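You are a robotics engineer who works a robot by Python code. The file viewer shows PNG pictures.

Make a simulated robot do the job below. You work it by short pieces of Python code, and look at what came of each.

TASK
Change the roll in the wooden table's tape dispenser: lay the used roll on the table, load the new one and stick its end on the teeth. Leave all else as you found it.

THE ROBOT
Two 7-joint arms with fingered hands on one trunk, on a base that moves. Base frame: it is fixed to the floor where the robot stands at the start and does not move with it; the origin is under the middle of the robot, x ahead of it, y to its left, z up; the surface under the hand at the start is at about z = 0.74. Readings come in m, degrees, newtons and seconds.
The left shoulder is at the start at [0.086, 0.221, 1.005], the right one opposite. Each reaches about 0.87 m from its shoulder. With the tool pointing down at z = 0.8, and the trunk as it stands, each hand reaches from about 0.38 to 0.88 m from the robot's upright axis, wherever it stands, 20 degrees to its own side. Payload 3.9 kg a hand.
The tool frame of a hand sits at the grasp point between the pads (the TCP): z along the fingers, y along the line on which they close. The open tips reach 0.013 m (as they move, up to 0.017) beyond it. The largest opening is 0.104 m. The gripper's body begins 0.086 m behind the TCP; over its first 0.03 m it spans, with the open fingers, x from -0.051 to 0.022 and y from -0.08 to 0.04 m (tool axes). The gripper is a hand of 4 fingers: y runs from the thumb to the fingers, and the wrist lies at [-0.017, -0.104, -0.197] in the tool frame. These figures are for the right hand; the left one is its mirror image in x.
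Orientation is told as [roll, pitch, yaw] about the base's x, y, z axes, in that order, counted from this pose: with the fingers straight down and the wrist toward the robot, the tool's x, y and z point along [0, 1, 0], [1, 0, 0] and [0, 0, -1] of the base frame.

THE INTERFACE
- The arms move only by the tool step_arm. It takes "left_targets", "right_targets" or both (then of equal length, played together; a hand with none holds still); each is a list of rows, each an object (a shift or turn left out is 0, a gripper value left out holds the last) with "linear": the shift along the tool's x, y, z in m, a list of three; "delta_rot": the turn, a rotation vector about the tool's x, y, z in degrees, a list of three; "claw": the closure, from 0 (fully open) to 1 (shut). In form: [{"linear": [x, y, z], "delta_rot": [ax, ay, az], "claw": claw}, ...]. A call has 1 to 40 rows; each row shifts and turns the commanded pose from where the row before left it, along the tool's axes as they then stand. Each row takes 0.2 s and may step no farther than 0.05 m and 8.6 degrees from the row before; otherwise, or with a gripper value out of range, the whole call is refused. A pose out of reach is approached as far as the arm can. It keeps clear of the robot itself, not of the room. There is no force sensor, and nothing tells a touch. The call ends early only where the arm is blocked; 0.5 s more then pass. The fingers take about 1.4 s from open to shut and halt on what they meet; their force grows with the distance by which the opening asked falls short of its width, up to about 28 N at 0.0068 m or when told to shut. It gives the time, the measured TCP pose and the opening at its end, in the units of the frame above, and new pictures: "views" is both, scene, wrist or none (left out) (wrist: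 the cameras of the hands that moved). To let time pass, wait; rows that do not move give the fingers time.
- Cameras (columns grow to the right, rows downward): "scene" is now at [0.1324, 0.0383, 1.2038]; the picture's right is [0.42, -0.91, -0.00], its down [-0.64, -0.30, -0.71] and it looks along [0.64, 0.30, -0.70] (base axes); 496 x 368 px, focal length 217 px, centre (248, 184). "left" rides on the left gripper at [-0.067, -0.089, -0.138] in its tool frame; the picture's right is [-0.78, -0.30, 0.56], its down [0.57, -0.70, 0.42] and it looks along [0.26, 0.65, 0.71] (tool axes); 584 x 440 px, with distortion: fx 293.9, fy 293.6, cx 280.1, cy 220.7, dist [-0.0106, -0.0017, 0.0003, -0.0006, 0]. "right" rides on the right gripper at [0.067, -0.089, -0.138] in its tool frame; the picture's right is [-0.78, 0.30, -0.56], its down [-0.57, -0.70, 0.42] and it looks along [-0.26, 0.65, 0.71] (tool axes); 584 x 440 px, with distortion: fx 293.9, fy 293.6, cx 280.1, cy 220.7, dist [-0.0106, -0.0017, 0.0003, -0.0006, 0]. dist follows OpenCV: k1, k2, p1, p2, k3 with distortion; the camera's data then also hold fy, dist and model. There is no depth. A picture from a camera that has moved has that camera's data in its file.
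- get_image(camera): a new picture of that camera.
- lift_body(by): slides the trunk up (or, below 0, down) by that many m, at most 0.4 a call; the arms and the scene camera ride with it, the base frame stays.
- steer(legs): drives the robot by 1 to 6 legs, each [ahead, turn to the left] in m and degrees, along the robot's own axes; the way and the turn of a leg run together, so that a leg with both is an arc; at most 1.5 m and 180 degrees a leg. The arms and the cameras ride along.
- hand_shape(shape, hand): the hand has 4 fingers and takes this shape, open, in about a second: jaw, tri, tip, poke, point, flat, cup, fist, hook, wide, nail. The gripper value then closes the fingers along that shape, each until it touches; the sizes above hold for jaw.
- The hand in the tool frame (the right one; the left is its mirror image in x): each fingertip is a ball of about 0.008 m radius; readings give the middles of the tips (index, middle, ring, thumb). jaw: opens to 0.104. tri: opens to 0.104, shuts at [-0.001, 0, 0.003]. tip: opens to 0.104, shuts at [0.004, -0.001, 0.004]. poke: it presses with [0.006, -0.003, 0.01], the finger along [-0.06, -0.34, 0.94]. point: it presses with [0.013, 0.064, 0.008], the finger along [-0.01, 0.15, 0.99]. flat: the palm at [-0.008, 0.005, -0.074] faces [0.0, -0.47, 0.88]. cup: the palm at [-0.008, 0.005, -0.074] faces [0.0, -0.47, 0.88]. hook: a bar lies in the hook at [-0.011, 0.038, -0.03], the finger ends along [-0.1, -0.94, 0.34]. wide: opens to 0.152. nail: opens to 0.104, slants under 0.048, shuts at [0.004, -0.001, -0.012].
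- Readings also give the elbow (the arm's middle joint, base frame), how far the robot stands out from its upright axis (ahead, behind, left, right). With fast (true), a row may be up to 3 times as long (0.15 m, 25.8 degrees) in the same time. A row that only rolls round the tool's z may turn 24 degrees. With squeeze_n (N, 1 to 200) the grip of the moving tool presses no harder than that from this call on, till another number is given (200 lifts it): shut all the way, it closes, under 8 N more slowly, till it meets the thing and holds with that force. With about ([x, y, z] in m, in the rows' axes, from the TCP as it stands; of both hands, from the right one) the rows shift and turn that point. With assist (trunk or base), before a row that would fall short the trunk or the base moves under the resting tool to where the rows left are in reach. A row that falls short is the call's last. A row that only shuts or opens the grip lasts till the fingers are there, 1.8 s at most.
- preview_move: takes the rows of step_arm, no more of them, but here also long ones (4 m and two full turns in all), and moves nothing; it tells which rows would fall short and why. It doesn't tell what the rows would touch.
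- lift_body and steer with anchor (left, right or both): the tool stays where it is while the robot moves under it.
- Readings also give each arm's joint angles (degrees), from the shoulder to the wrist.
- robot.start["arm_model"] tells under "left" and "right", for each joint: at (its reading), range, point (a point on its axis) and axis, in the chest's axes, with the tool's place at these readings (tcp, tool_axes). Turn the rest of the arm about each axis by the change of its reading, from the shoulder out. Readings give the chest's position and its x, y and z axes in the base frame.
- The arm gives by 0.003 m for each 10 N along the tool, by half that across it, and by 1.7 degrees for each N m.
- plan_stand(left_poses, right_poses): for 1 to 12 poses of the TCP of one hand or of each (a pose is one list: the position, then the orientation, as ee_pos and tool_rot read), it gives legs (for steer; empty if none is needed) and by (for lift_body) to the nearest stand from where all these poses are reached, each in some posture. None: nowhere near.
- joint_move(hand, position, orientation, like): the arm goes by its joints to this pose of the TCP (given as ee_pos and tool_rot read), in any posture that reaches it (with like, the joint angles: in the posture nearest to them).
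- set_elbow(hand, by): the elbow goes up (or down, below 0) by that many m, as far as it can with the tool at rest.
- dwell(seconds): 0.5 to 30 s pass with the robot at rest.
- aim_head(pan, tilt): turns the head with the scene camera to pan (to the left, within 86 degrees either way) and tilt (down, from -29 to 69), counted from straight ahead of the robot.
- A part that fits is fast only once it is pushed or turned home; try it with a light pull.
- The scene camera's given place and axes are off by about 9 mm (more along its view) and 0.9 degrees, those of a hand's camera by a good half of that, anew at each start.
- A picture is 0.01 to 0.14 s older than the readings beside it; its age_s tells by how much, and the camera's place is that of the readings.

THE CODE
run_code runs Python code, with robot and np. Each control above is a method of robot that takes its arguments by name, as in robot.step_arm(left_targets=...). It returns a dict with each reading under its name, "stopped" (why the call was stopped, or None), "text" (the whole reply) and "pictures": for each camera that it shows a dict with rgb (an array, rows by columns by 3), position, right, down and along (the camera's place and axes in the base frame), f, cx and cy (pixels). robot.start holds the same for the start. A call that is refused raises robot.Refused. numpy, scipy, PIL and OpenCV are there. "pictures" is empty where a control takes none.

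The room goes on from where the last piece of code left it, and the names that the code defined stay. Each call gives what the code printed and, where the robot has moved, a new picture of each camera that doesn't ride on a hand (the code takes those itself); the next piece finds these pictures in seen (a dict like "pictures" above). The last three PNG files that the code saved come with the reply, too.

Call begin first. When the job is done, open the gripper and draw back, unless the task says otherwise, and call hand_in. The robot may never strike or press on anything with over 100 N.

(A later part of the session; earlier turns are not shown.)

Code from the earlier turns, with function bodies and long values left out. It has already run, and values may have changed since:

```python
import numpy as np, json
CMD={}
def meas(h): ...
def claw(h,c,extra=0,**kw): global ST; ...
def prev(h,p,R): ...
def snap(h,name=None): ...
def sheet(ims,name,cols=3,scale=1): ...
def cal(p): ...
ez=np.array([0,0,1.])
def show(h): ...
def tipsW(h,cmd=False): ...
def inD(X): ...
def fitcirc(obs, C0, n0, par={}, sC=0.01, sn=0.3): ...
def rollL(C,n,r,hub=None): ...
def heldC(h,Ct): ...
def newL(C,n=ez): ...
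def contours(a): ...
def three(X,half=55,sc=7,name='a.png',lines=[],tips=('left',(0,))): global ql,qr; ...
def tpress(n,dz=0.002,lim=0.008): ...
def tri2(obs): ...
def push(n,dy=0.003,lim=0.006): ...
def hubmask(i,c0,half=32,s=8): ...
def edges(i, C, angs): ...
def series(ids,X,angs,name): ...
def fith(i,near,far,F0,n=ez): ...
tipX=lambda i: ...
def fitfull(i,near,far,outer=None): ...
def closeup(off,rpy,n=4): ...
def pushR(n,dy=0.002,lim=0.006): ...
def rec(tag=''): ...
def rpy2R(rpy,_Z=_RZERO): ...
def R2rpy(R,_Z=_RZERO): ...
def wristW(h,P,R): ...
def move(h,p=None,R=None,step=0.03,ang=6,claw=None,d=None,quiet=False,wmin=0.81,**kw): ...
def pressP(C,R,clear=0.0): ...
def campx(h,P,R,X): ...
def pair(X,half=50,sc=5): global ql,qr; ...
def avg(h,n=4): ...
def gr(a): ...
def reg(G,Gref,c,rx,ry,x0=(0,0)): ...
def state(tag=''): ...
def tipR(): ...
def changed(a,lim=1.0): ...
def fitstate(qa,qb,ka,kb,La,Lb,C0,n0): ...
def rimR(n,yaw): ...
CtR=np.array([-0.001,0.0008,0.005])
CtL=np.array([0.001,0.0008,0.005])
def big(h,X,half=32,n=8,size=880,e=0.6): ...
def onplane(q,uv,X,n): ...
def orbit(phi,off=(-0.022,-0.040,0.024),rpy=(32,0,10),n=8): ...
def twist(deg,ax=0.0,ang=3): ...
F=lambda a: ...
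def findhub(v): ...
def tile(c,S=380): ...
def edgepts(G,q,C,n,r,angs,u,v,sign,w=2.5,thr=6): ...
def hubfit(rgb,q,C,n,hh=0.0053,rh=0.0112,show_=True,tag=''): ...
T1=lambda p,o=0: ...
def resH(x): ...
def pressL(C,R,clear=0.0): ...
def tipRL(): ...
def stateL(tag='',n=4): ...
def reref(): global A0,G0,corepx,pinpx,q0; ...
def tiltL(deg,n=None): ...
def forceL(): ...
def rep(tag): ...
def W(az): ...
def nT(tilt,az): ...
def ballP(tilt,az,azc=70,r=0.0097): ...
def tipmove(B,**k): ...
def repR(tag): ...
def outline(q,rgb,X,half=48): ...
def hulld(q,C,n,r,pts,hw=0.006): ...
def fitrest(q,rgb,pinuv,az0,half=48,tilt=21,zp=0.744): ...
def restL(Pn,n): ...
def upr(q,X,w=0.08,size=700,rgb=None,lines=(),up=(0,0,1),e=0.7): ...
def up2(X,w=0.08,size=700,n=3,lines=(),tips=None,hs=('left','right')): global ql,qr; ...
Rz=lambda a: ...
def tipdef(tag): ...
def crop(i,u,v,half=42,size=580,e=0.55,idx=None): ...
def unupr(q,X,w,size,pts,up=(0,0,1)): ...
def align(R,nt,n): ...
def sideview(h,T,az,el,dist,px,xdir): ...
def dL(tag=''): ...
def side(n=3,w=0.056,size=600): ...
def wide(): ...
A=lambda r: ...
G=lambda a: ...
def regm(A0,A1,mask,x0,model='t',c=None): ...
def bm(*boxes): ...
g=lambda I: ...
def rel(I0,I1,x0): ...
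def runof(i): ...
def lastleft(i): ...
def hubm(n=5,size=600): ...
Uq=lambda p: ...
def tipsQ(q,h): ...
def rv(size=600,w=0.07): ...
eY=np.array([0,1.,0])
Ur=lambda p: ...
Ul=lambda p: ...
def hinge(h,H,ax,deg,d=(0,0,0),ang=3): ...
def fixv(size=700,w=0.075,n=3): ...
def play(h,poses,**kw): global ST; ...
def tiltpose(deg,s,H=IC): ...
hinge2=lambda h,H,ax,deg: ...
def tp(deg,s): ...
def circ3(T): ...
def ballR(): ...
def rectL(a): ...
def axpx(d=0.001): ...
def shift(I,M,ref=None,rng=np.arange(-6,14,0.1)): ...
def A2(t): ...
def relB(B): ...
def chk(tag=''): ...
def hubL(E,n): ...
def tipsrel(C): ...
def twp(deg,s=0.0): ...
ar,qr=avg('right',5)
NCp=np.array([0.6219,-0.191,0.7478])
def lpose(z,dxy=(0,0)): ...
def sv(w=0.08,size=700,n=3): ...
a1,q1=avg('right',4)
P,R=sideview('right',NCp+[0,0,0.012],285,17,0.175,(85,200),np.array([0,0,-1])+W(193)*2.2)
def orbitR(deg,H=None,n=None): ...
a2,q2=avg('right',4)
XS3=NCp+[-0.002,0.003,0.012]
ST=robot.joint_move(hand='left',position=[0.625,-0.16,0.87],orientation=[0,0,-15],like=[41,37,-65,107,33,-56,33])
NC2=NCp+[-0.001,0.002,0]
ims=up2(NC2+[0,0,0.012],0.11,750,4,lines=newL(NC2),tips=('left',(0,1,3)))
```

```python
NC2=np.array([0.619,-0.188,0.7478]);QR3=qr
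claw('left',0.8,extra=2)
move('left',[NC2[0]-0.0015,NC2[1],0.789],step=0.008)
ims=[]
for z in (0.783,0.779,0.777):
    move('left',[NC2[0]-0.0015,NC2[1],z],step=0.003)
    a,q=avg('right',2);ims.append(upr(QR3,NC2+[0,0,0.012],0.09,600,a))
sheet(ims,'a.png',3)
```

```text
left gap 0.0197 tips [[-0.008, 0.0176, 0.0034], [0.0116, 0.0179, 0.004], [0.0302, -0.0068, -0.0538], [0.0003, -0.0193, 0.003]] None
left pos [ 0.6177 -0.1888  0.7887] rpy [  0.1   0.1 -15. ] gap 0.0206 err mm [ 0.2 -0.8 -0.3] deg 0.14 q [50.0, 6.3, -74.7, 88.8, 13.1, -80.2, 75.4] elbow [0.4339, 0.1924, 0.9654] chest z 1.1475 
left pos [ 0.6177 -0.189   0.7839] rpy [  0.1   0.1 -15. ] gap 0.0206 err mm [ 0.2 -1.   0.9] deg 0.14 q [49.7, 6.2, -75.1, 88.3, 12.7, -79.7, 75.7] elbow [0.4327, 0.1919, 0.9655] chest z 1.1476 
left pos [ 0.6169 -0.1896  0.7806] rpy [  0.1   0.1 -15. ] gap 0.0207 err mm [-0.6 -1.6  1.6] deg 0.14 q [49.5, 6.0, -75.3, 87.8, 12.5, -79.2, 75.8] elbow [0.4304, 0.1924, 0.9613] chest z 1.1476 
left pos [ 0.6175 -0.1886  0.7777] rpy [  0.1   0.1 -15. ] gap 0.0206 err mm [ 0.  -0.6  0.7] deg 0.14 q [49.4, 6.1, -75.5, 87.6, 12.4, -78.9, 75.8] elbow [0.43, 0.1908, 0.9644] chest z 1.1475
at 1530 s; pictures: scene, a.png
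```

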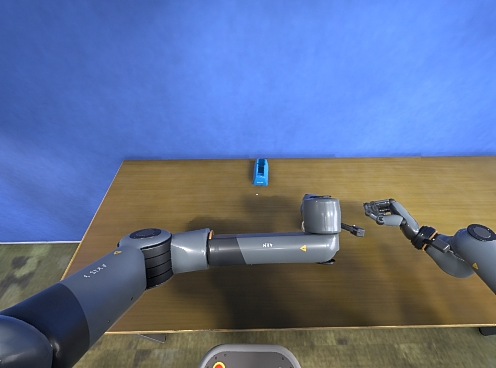

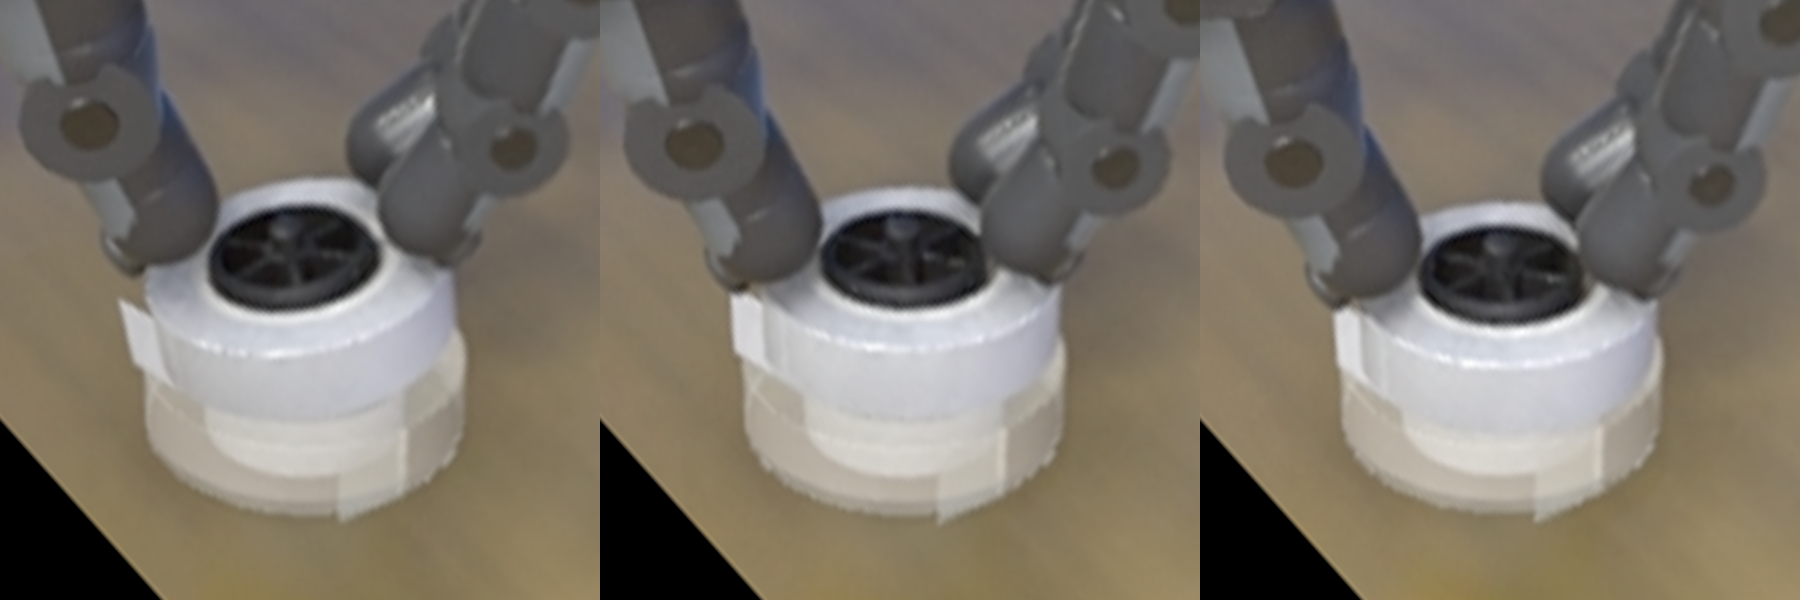

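```python
ims=[]
for z in (0.775,0.7735):
    move('left',[NC2[0]-0.0015,NC2[1],z],step=0.003)
    a,q=avg('right',2);ims.append(upr(QR3,NC2+[0,0,0.012],0.09,600,a))
move('left',d=[0,0,0.010],step=0.005,quiet=True)
claw('left',0.42,extra=2)
a,ql=avg('left',3)
UCs=NC2+[0,0,0.012]
ims.append(upr(ql,UCs,0.09,600,a,rollL(UCs,ez,0.0223,hub=(0.009,))+newL(NC2)[1:2]))
sheet(ims,'a.png',3)
```

```text
left pos [ 0.6185 -0.1873  0.7766] rpy [  0.1   0.1 -15. ] gap 0.0207 err mm [1.  0.7 1.6] deg 0.14 q [49.3, 6.0, -75.6, 87.4, 12.3, -78.7, 75.9] elbow [0.43, 0.1908, 0.9644] chest z 1.1476 
left pos [ 0.6185 -0.1874  0.7768] rpy [  0.   -0.1 -15. ] gap 0.0205 err mm [1.  0.6 3.3] deg 0.1 q [49.2, 6.0, -75.6, 87.4, 12.1, -78.5, 75.9] elbow [0.43, 0.1908, 0.9644] chest z 1.1484 
left gap 0.0595 tips [[-0.0086, 0.0361, 0.0038], [0.0119, 0.0375, 0.0033], [0.0302, -0.0068, -0.0538], [-0.0002, -0.0395, 0.0027]] None
at 1533 s; pictures: scene, a.png
```

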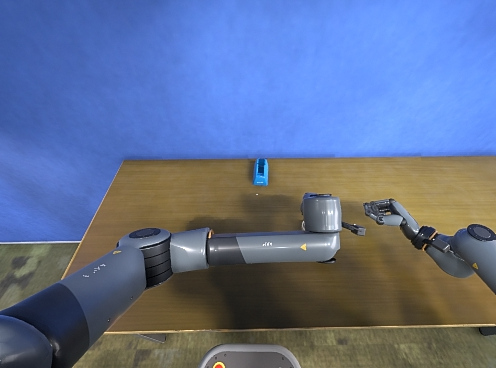

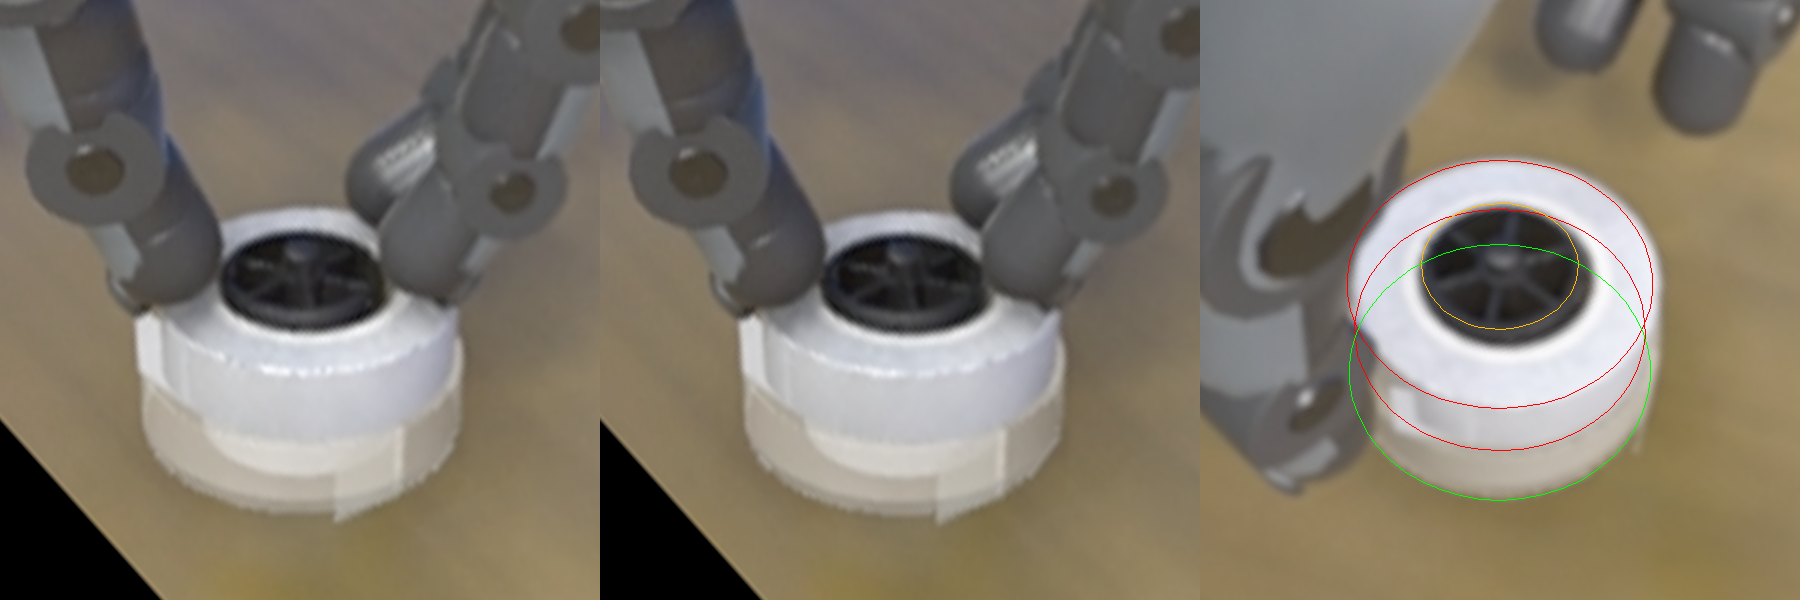

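```python
UCs=np.array([0.6195,-0.189,0.7598]);R=CMD['left'][1]
Pg=UCs-R@np.array([0.001,-0.0005,0.0040])
move('left',Pg+[-0.0005,0,0.008],step=0.006,quiet=True)
move('left',Pg+[-0.0005,0,0.0],step=0.004)
claw('left',0.53,extra=2)
print(np.round(tipsW('left')[[0,1,3]]-UCs,4))
ims=up2(UCs,0.10,700,3)
sheet(ims,'a.png',2)
```

```text
left pos [ 0.6193 -0.1898  0.7646] rpy [  0.1   0.  -15. ] gap 0.0595 err mm [0.1 0.3 0.8] deg 0.1 q [48.7, 5.3, -76.1, 85.3, 11.5, -77.1, 75.9] elbow [0.4275, 0.1878, 0.9571] chest z 1.1481 
left gap 0.0482 tips [[-0.01, 0.0335, 0.004], [0.0111, 0.032, 0.0034], [0.0302, -0.0068, -0.0538], [-0.0004, -0.033, 0.0031]] None
[[ 0.0296 -0.0194  0.0009]
 [ 0.0336  0.0013  0.0015]
 [-0.0322  0.0071  0.0018]]
at 1536 s; pictures: scene, a.png
```

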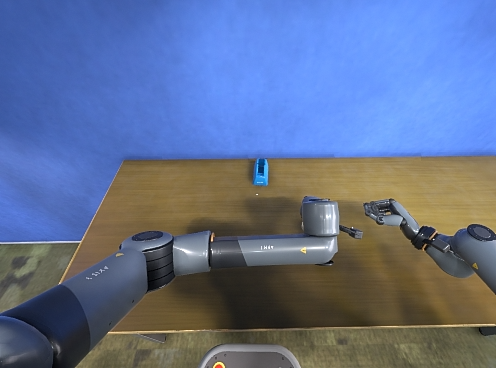

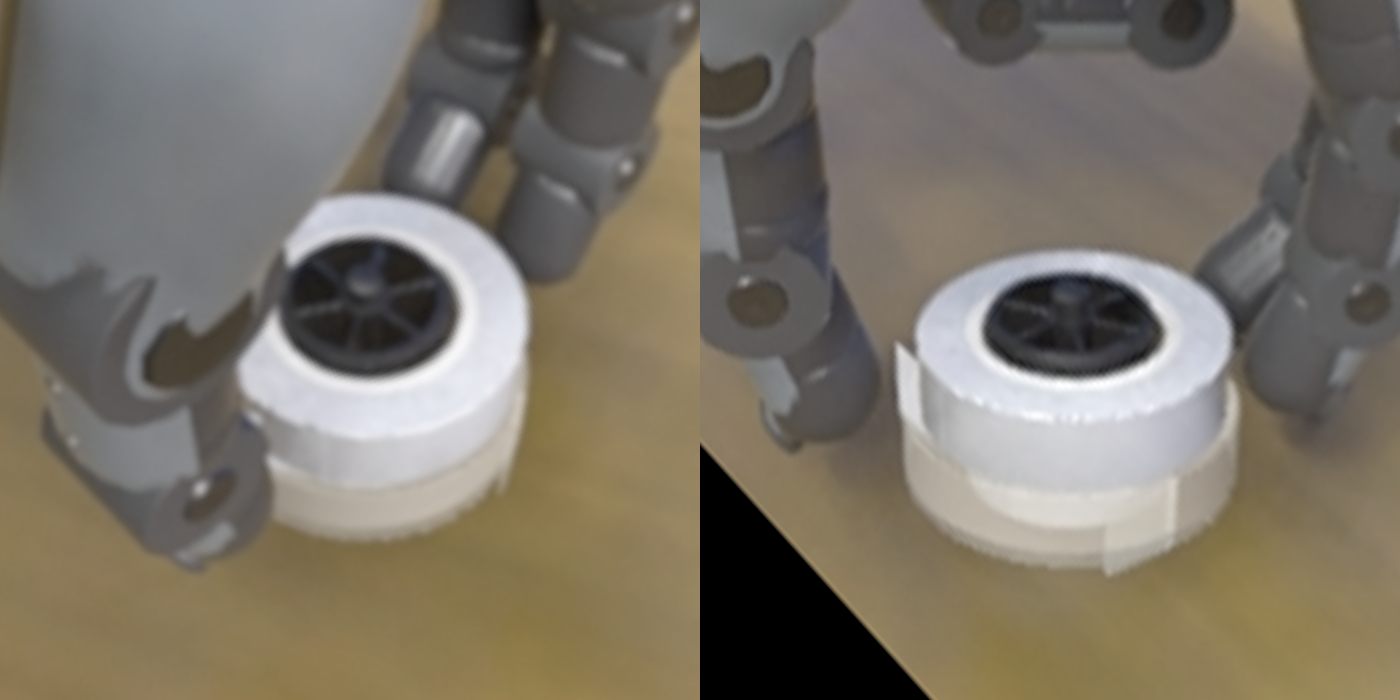

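```python
move('left',d=[0,0,-0.0008],quiet=True)
claw('left',1.0,squeeze_n=10)
print(tipRL())
move('left',d=[0,0,0.012],step=0.004,quiet=True)
ims=up2(UCs+[0,0,0.006],0.10,700,3)
print(ST['left_fingertips'])
sheet(ims,'a.png',2)
```

```text
left gap 0.039 tips [[-0.0091, 0.0271, 0.0036], [0.0112, 0.0281, 0.0039], [0.03, -0.0072, -0.0558], [0.0004, -0.0285, 0.003]] None
29.0
[[-0.0096, 0.0249, 0.0042], [0.0111, 0.027, 0.0034], [0.0297, -0.0062, -0.0629], [0.0004, -0.0285, 0.003]]
at 1538 s; pictures: scene, a.png
```

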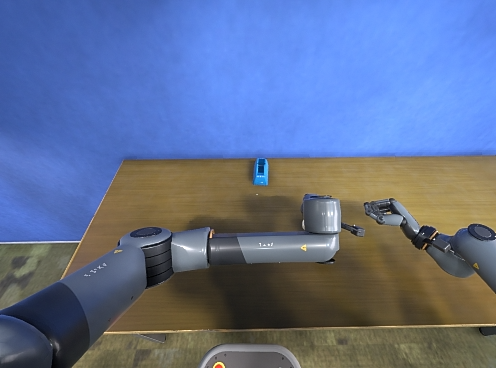

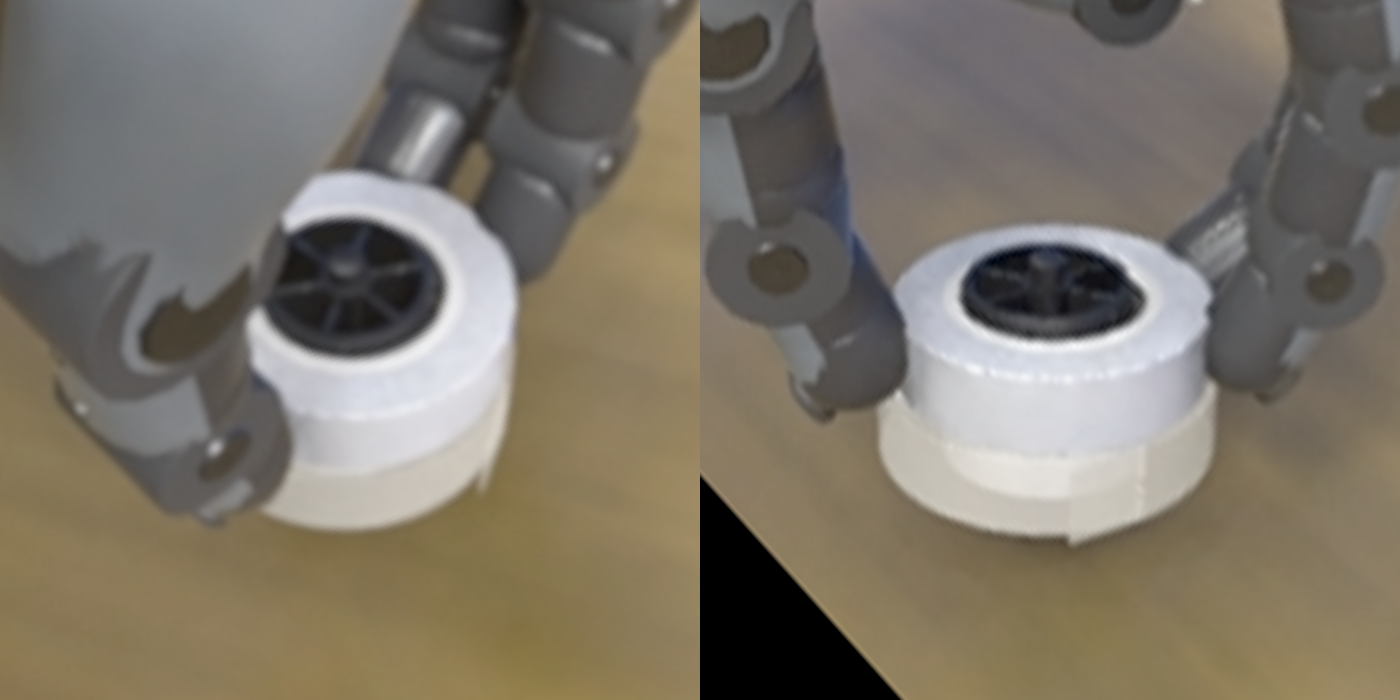

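```python
move('right',d=[0,-0.02,0.06],step=0.03,quiet=True)
move('left',[0.63,-0.16,0.83],step=0.015,quiet=True)
move('left',[0.67,-0.08,0.89],[-45,-20,-12],step=0.015,ang=5)
move('left',[0.70,-0.045,0.94],[-90,-45,0],step=0.015,ang=5)
ST=robot.hand_shape(shape='tri',hand='right');claw('right',0.36)
move('right',[0.70,-0.16,0.94],[90,45,0],step=0.025,ang=7)
print(ST['left_fingertips'])
CU_=heldC('left',np.array([0.001,-0.0005,0.004]));nL=meas('left')[1][:,2];CN_=CU_+nL*0.012;print(CU_,CN_,nL)
ims=up2(CN_,0.10,700,3,lines=rollL(CU_,nL,0.0223)+newL(CN_,nL))
sheet(ims,'a.png',2)
```

```text
left pos [ 0.6705 -0.0795  0.8892] rpy [-45.  -19.9 -12.3] gap 0.0376 err mm [ 0.5  0.5 -0.8] deg 0.32 q [24.1, 35.9, -51.6, 113.1, 13.7, -28.5, 73.6] elbow [0.3393, 0.3627, 0.9285] chest z 1.1464 
left pos [ 0.7004 -0.0465  0.9401] rpy [-89.7 -44.9  -0.2] gap 0.0375 err mm [ 0.4 -1.5  0.1] deg 0.23 q [27.6, 32.8, -54.3, 85.2, 22.7, 40.0, 72.6] elbow [0.3584, 0.3467, 0.9312] chest z 1.1464 
right gap 0.0677 tips [[0.0112, 0.0414, 0.0039], [-0.0104, 0.0416, 0.0041], [-0.0296, -0.0074, -0.0533], [-0.0002, -0.0424, 0.0029]] None
right pos [ 0.6992 -0.1619  0.939 ] rpy [90.2 45.   0.2] gap 0.0676 err mm [-0.8 -1.9 -1. ] deg 0.15 q [29.5, 77.9, -40.0, 109.0, 131.4, -31.2, 67.3] elbow [0.3093, -0.4934, 1.1007] chest z 1.1502 
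[[-0.0096, 0.0249, 0.0042], [0.0114, 0.0255, 0.0031], [0.0295, -0.004, -0.0639], [0.0004, -0.0285, 0.003]]
[ 0.7006 -0.0503  0.9391] [ 0.7006 -0.0623  0.9391] [ 0.0014 -1.     -0.0049]
at 1551 s; pictures: scene, a.png
```

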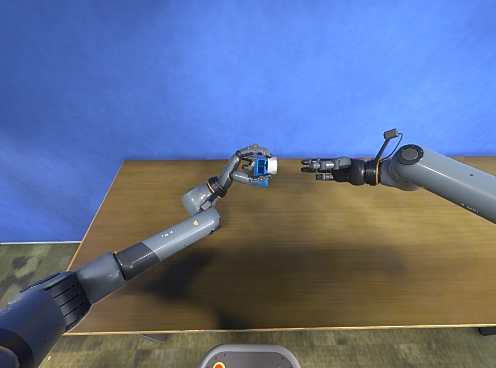

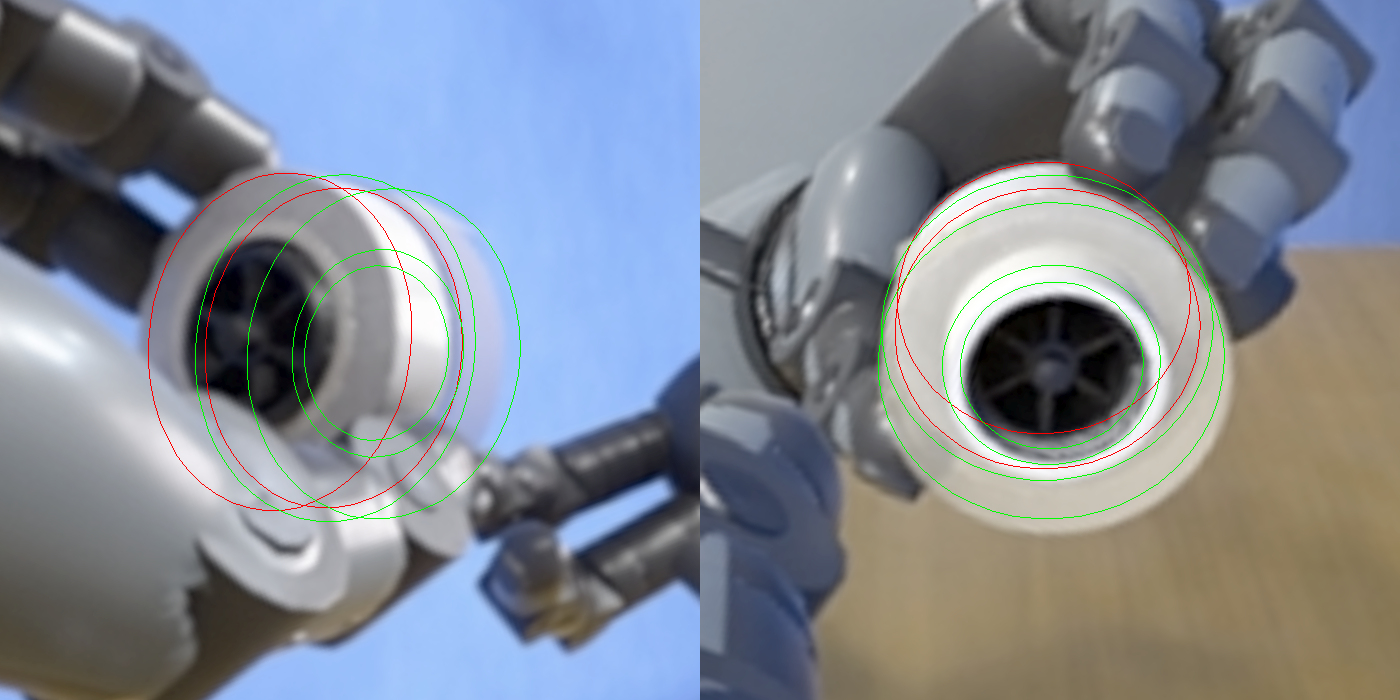

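```python
aA,qA=avg('right',4)
move('right',[0.7006,-0.092,0.938],step=0.015)
aB,qB=avg('right',4)
sheet([upr(qA,CN_,0.07,750,aA,e=0.8),upr(qB,CN_,0.07,750,aB,e=0.8)],'a.png',2)
```

```text
right pos [ 0.7    -0.0918  0.9389] rpy [90.2 45.   0.2] gap 0.0676 err mm [-0.6  0.2  0.9] deg 0.15 q [39.9, 74.6, -53.4, 114.9, 116.4, -20.5, 83.6] elbow [0.3379, -0.4801, 1.1036] chest z 1.1501
at 1552 s; pictures: scene, a.png
```

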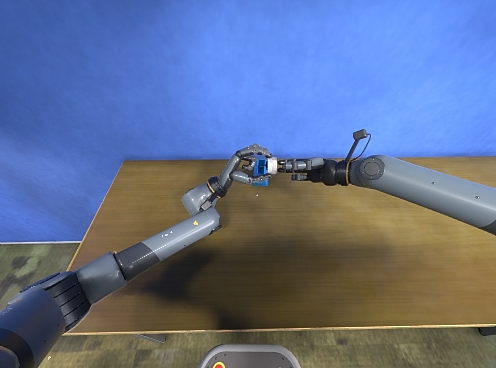

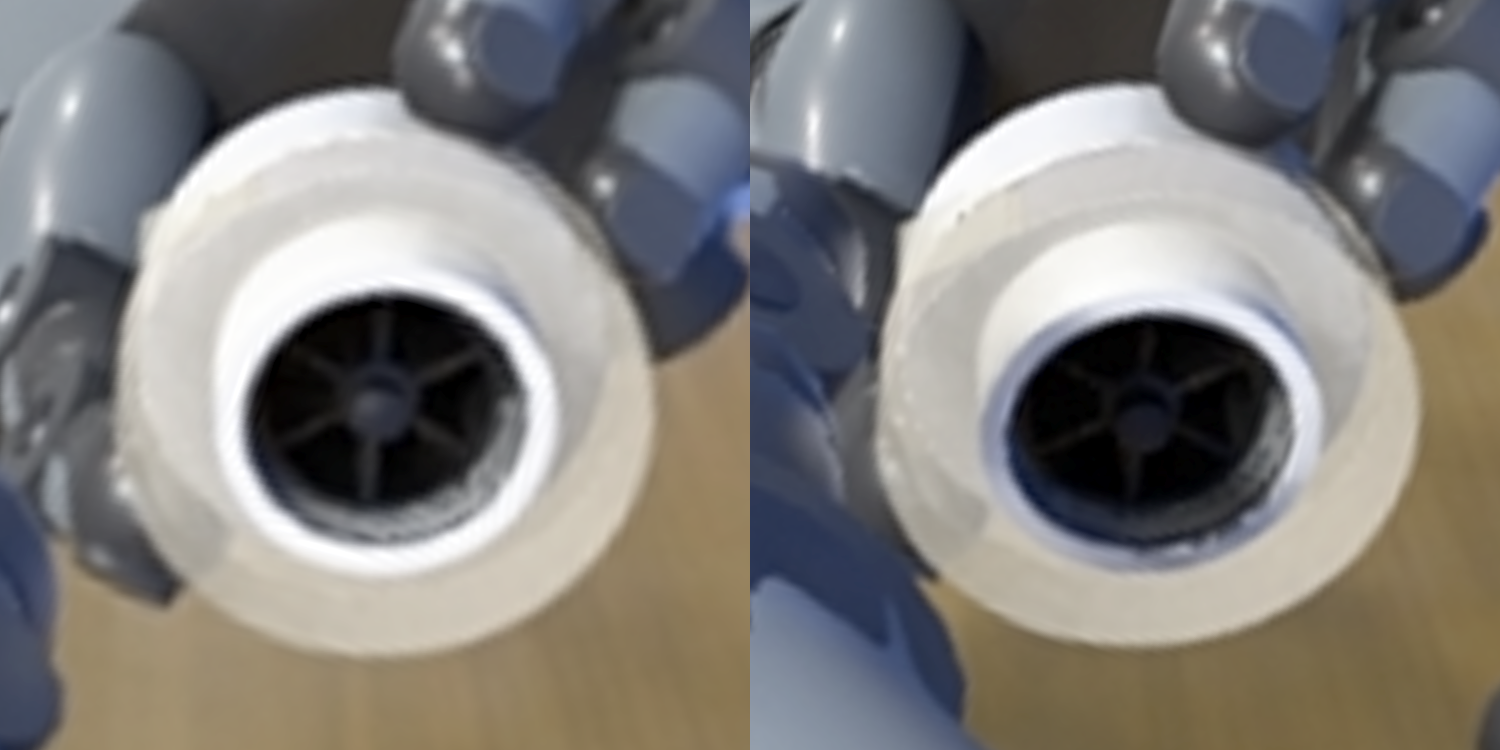

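```python
u=lambda q,p:unupr(q,CN_,0.07,750,p)
obs=[(qA,u(qA,[(118,430),(160,555),(250,628),(380,660),(520,620),(620,520),(657,400)]),0.006,0.0242),
(qA,u(qA,[(248,420),(275,345),(330,305),(390,294),(460,310),(510,360)]),0.006,0.0128),
(qA,u(qA,[(230,470),(290,550),(385,577),(490,545),(545,480),(558,410)]),0.006,0.01525),
(qB,u(qB,[(128,440),(170,545),(260,615),(400,648),(540,605),(635,510),(672,405)]),0.006,0.0242),
(qB,u(qB,[(258,435),(285,365),(340,325),(410,313),(480,335),(525,380)]),0.006,0.0128),
(qB,u(qB,[(232,440),(280,535),(390,570),(500,540),(560,470),(573,420)]),0.006,0.01525)]
Cn,nn,_=fitcirc(obs,CN_,-eY,sC=0.003,sn=0.05)
print(Cn-CN_, CtR, CtL)
```

```text
C [ 0.702  -0.0645  0.9375] n [-0.0136 -0.9999 -0.002 ] {} rms px 0.6 sd mm [0.1 0.7 0.5] deg [1.  0.8]
[ 0.0014 -0.0022 -0.0015] [-0.001   0.0008  0.005 ] [0.001  0.0008 0.005 ]
at 1552 s; pictures: none, as the robot has not moved
```

```python
R=CMD['right'][1];Pg=Cn-R@np.array([-0.001,0.0003,0.0040])
move('right',Pg-eY*0.008,step=0.008,quiet=True)
move('right',Pg,step=0.004)
claw('right',0.48,extra=2)
T=tipsW('right')[[0,1,3]]-Cn;print(np.round(T*1000,1),np.round(np.hypot(T[:,0],T[:,2])*1000,1))
ims=up2(Cn,0.10,700,3)
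sheet(ims,'a.png',2)
```

```text
right pos [ 0.704  -0.069   0.9397] rpy [90.  44.9  0.3] gap 0.0676 err mm [ 1.5 -0.5  1.3] deg 0.32 q [46.9, 74.0, -61.3, 115.9, 111.7, -16.2, 90.3] elbow [0.3551, -0.472, 1.112] chest z 1.1484 
right gap 0.0544 tips [[0.0096, 0.0358, 0.0038], [-0.0108, 0.035, 0.0039], [-0.0296, -0.0074, -0.0533], [-0.0007, -0.0359, 0.0038]] None
[[ 33.9  -1.  -16.6]
 [ 18.9  -1.  -30.5]
 [-24.2  -1.2  26.7]] [37.7 35.9 36. ]
at 1556 s; pictures: scene, a.png
```

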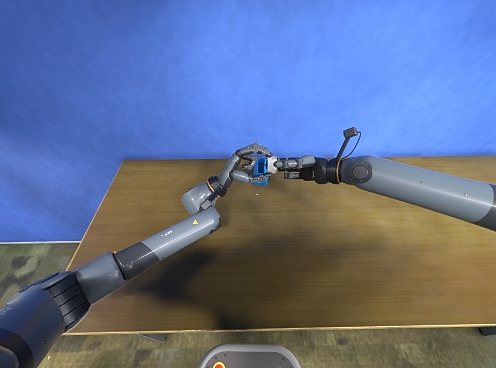

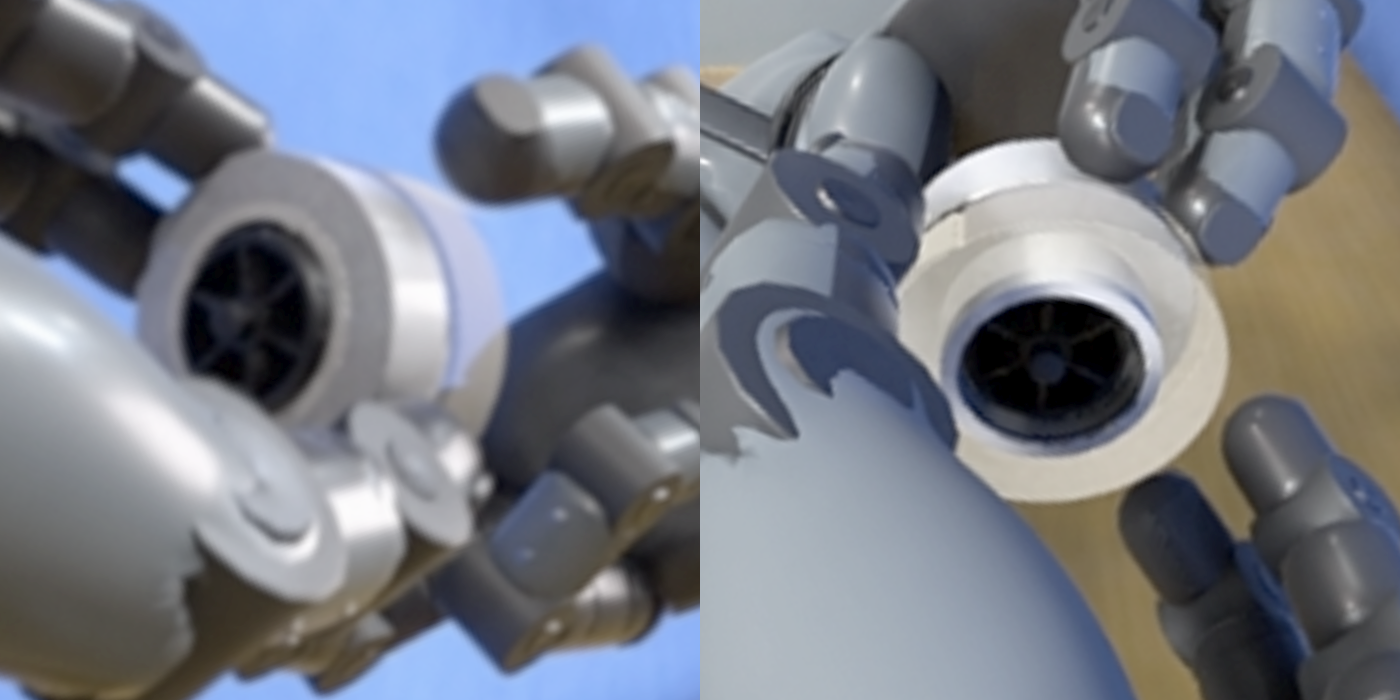

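```python
move('right',d=[-0.0013,0.0013,-0.001],quiet=True)
PLb=cal(snap('left'))['P']
claw('right',1.0,squeeze_n=10);print(tipR())
aL0,QL1=avg('left',6);aR0,QR1=avg('right',5)
print('left moved',(QL1['P']-PLb)*1000);show('left');show('right')
XL=QL1['P']+QL1['R']@np.array([0.001,0,0.003])
sheet([upr(QL1,XL,0.075,700,aL0,e=0.5),upr(QR1,Cn,0.075,700,aR0,e=0.6)],'a.png',2)
```

```text
right gap 0.0425 tips [[0.0089, 0.027, 0.004], [-0.0106, 0.0281, 0.0042], [-0.0306, -0.0066, -0.0602], [0.0001, -0.0318, 0.0041]] None
(array([-2.5, -1.4]), np.float64(30.6))
left moved [ 0.078  -0.0926 -0.1488]
left pos [ 0.6994 -0.0452  0.9409] rpy [-89.6 -45.   -0.2] gap 0.0383 err mm [-0.6 -0.2  0.9] deg 0.29 q [27.6, 32.8, -54.4, 85.1, 22.7, 40.0, 72.6] elbow [0.3567, 0.3442, 0.9338] chest z 1.1484 
right pos [ 0.7019 -0.0668  0.9375] rpy [90.  44.9  0.2] gap 0.0425 err mm [0.7 0.4 0.1] deg 0.22 q [47.2, 73.9, -62.0, 116.1, 111.1, -15.7, 90.9] elbow [0.3539, -0.4714, 1.1125] chest z 1.1484
at 1558 s; pictures: scene, a.png
```

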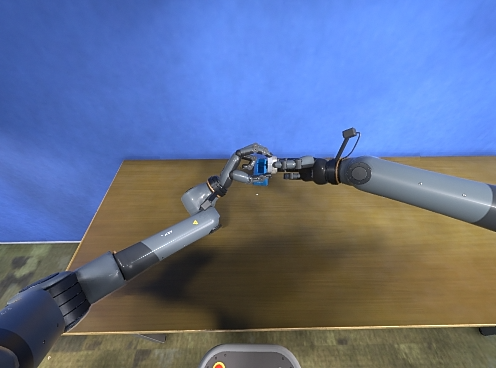

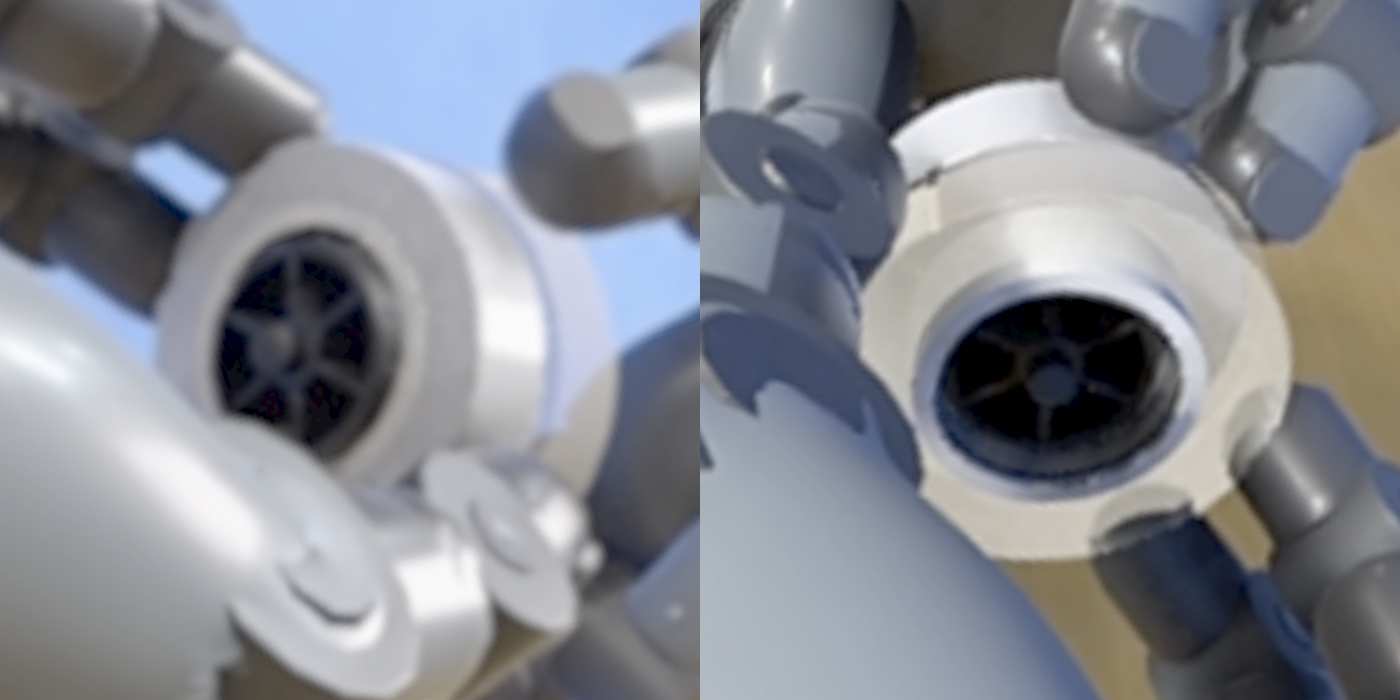

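```python
P0L,R0L=CMD['left'][0].copy(),CMD['left'][1].copy();PL0=QL1['P'].copy();PR0=QR1['P'].copy()
LOG=[];LOGR=[]
def both(tag='',n=3,w=0.06,size=450):
    a,q=avg('left',n);ar,qq=avg('right',n)
    LOG.append(upr(QL1,XL,w,size,a,e=0.45));LOGR.append(upr(QR1,Cn,w,size,ar,e=0.5))
    print(tag,'cmd',np.round((CMD['left'][0]-P0L)*1000,1),'left',np.round((q['P']-PL0)*1000,1),'right',np.round((qq['P']-PR0)*1000,1),'gaps',ST['left_finger_gap'],ST['right_finger_gap'])
both('0')
play('left',[(P0L+A2(308)*0.003-eY*0.001,R0L)]);both('3')
play('left',[(P0L+A2(308)*0.0055-eY*0.001,R0L)]);both('5.5')
play('left',[(P0L+A2(308)*0.002-eY*0.001,R0L),(P0L,R0L)]);both('back')
sheet(LOG+LOGR,'a.png',4)
```

```text
0 cmd [0. 0. 0.] left [0. 0. 0.] right [0. 0. 0.] gaps 0.0383 0.0425
3 cmd [ 1.8 -1.  -2.4] left [ 1.9 -1.2 -2.2] right [ 0.2 -0.2 -0.7] gaps 0.0384 0.0421
5.5 cmd [ 3.4 -1.  -4.3] left [ 3.1 -0.8 -3.2] right [ 0.2 -0.9 -0.5] gaps 0.0387 0.0421
back cmd [0. 0. 0.] left [ 0.7  0.  -0.6] right [-0.6 -0.2  0.3] gaps 0.0386 0.0421
at 1560 s; pictures: scene, a.png
```

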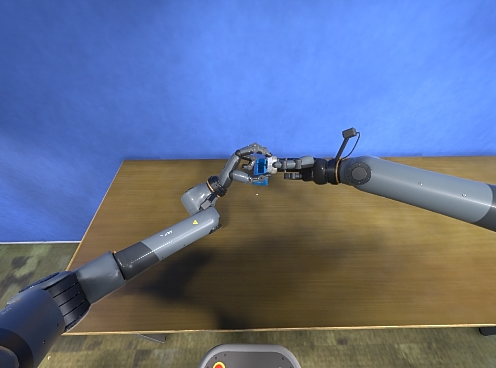

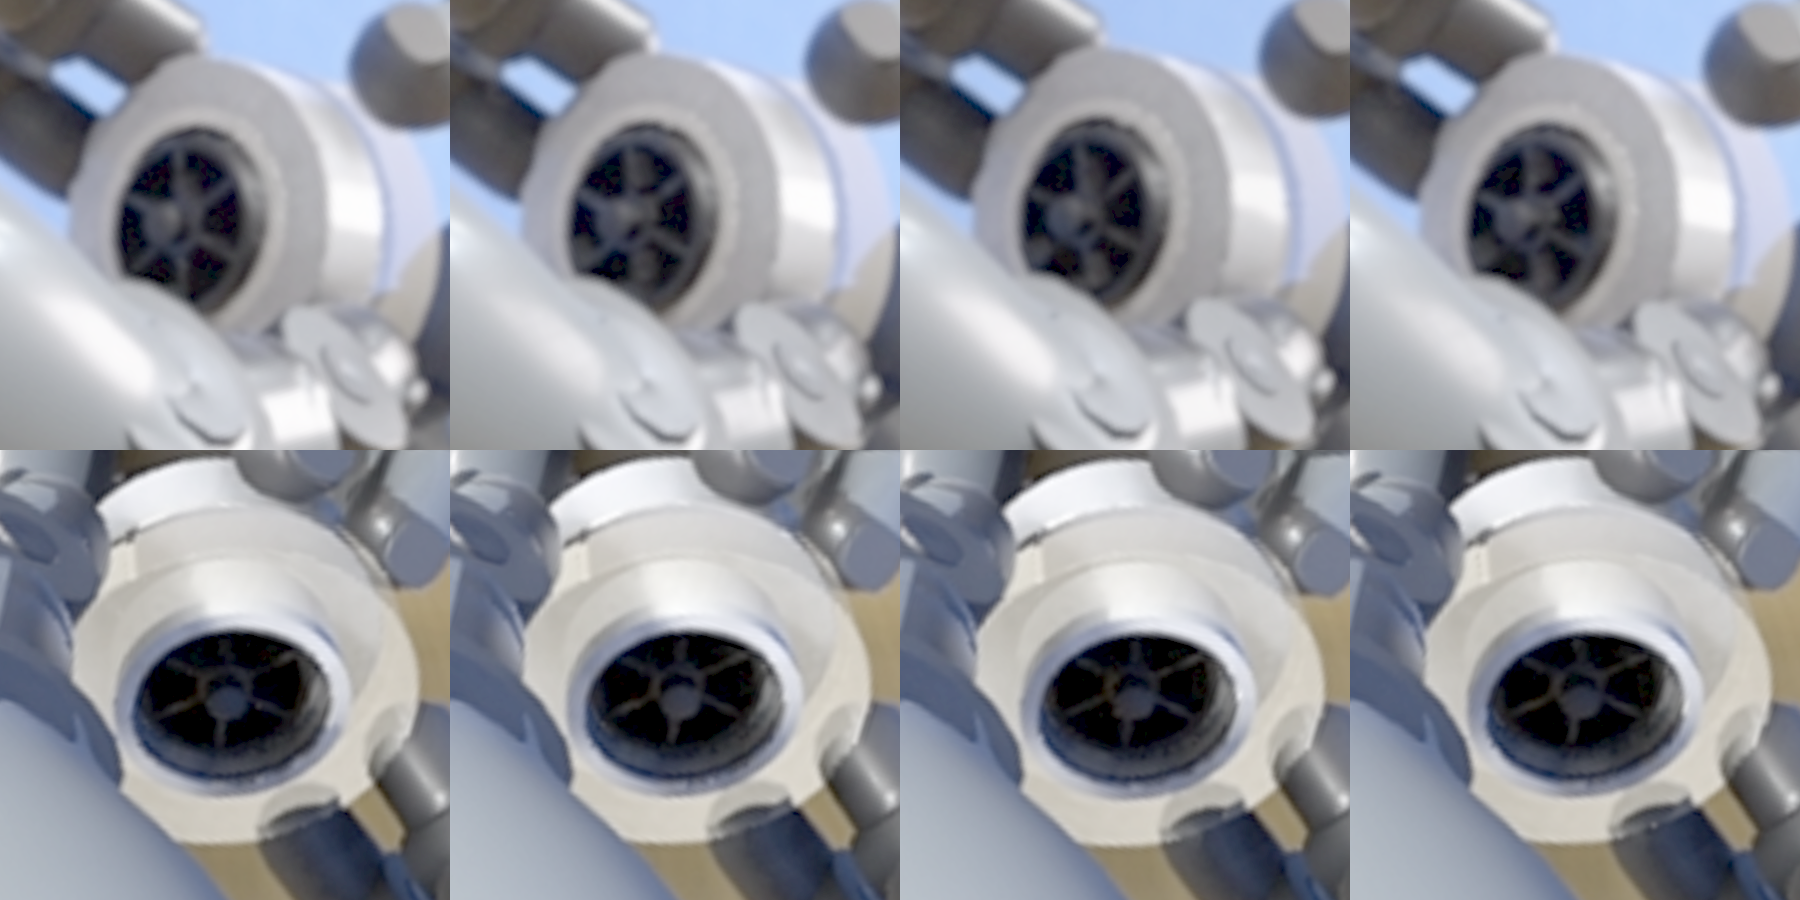

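```python
LOG=[];LOGR=[]
both('0')
play('left',[(P0L+A2(308)*s-eY*0.0015,R0L) for s in (0.003,0.006,0.009)]);both('9')
play('left',[(P0L+A2(308)*s-eY*0.0015,R0L) for s in (0.006,0.003)]+[(P0L,R0L)]);both('back')
print(ST['left_fingertips'],ST['right_fingertips'])
sheet(LOG+LOGR,'a.png',3,1.3)
```

```text
0 cmd [0. 0. 0.] left [ 0.7  0.  -0.6] right [-0.6 -0.2  0.3] gaps 0.0386 0.0421
9 cmd [ 5.5 -1.5 -7.1] left [ 4.8 -1.7 -4.8] right [ 1.2 -2.7 -1.7] gaps 0.0388 0.0411
back cmd [0. 0. 0.] left [-0.   0.4 -0.4] right [-0.3 -0.1  0.4] gaps 0.0365 0.0409
[[-0.0096, 0.0249, 0.0042], [0.011, 0.0271, 0.004], [0.0295, -0.004, -0.0639], [0.0013, -0.0278, 0.0034]] [[0.0092, 0.0285, 0.0043], [-0.0112, 0.0278, 0.0037], [-0.0296, -0.0034, -0.0648], [-0.0009, -0.0319, 0.0024]]
at 1562 s; pictures: scene, a.png
```

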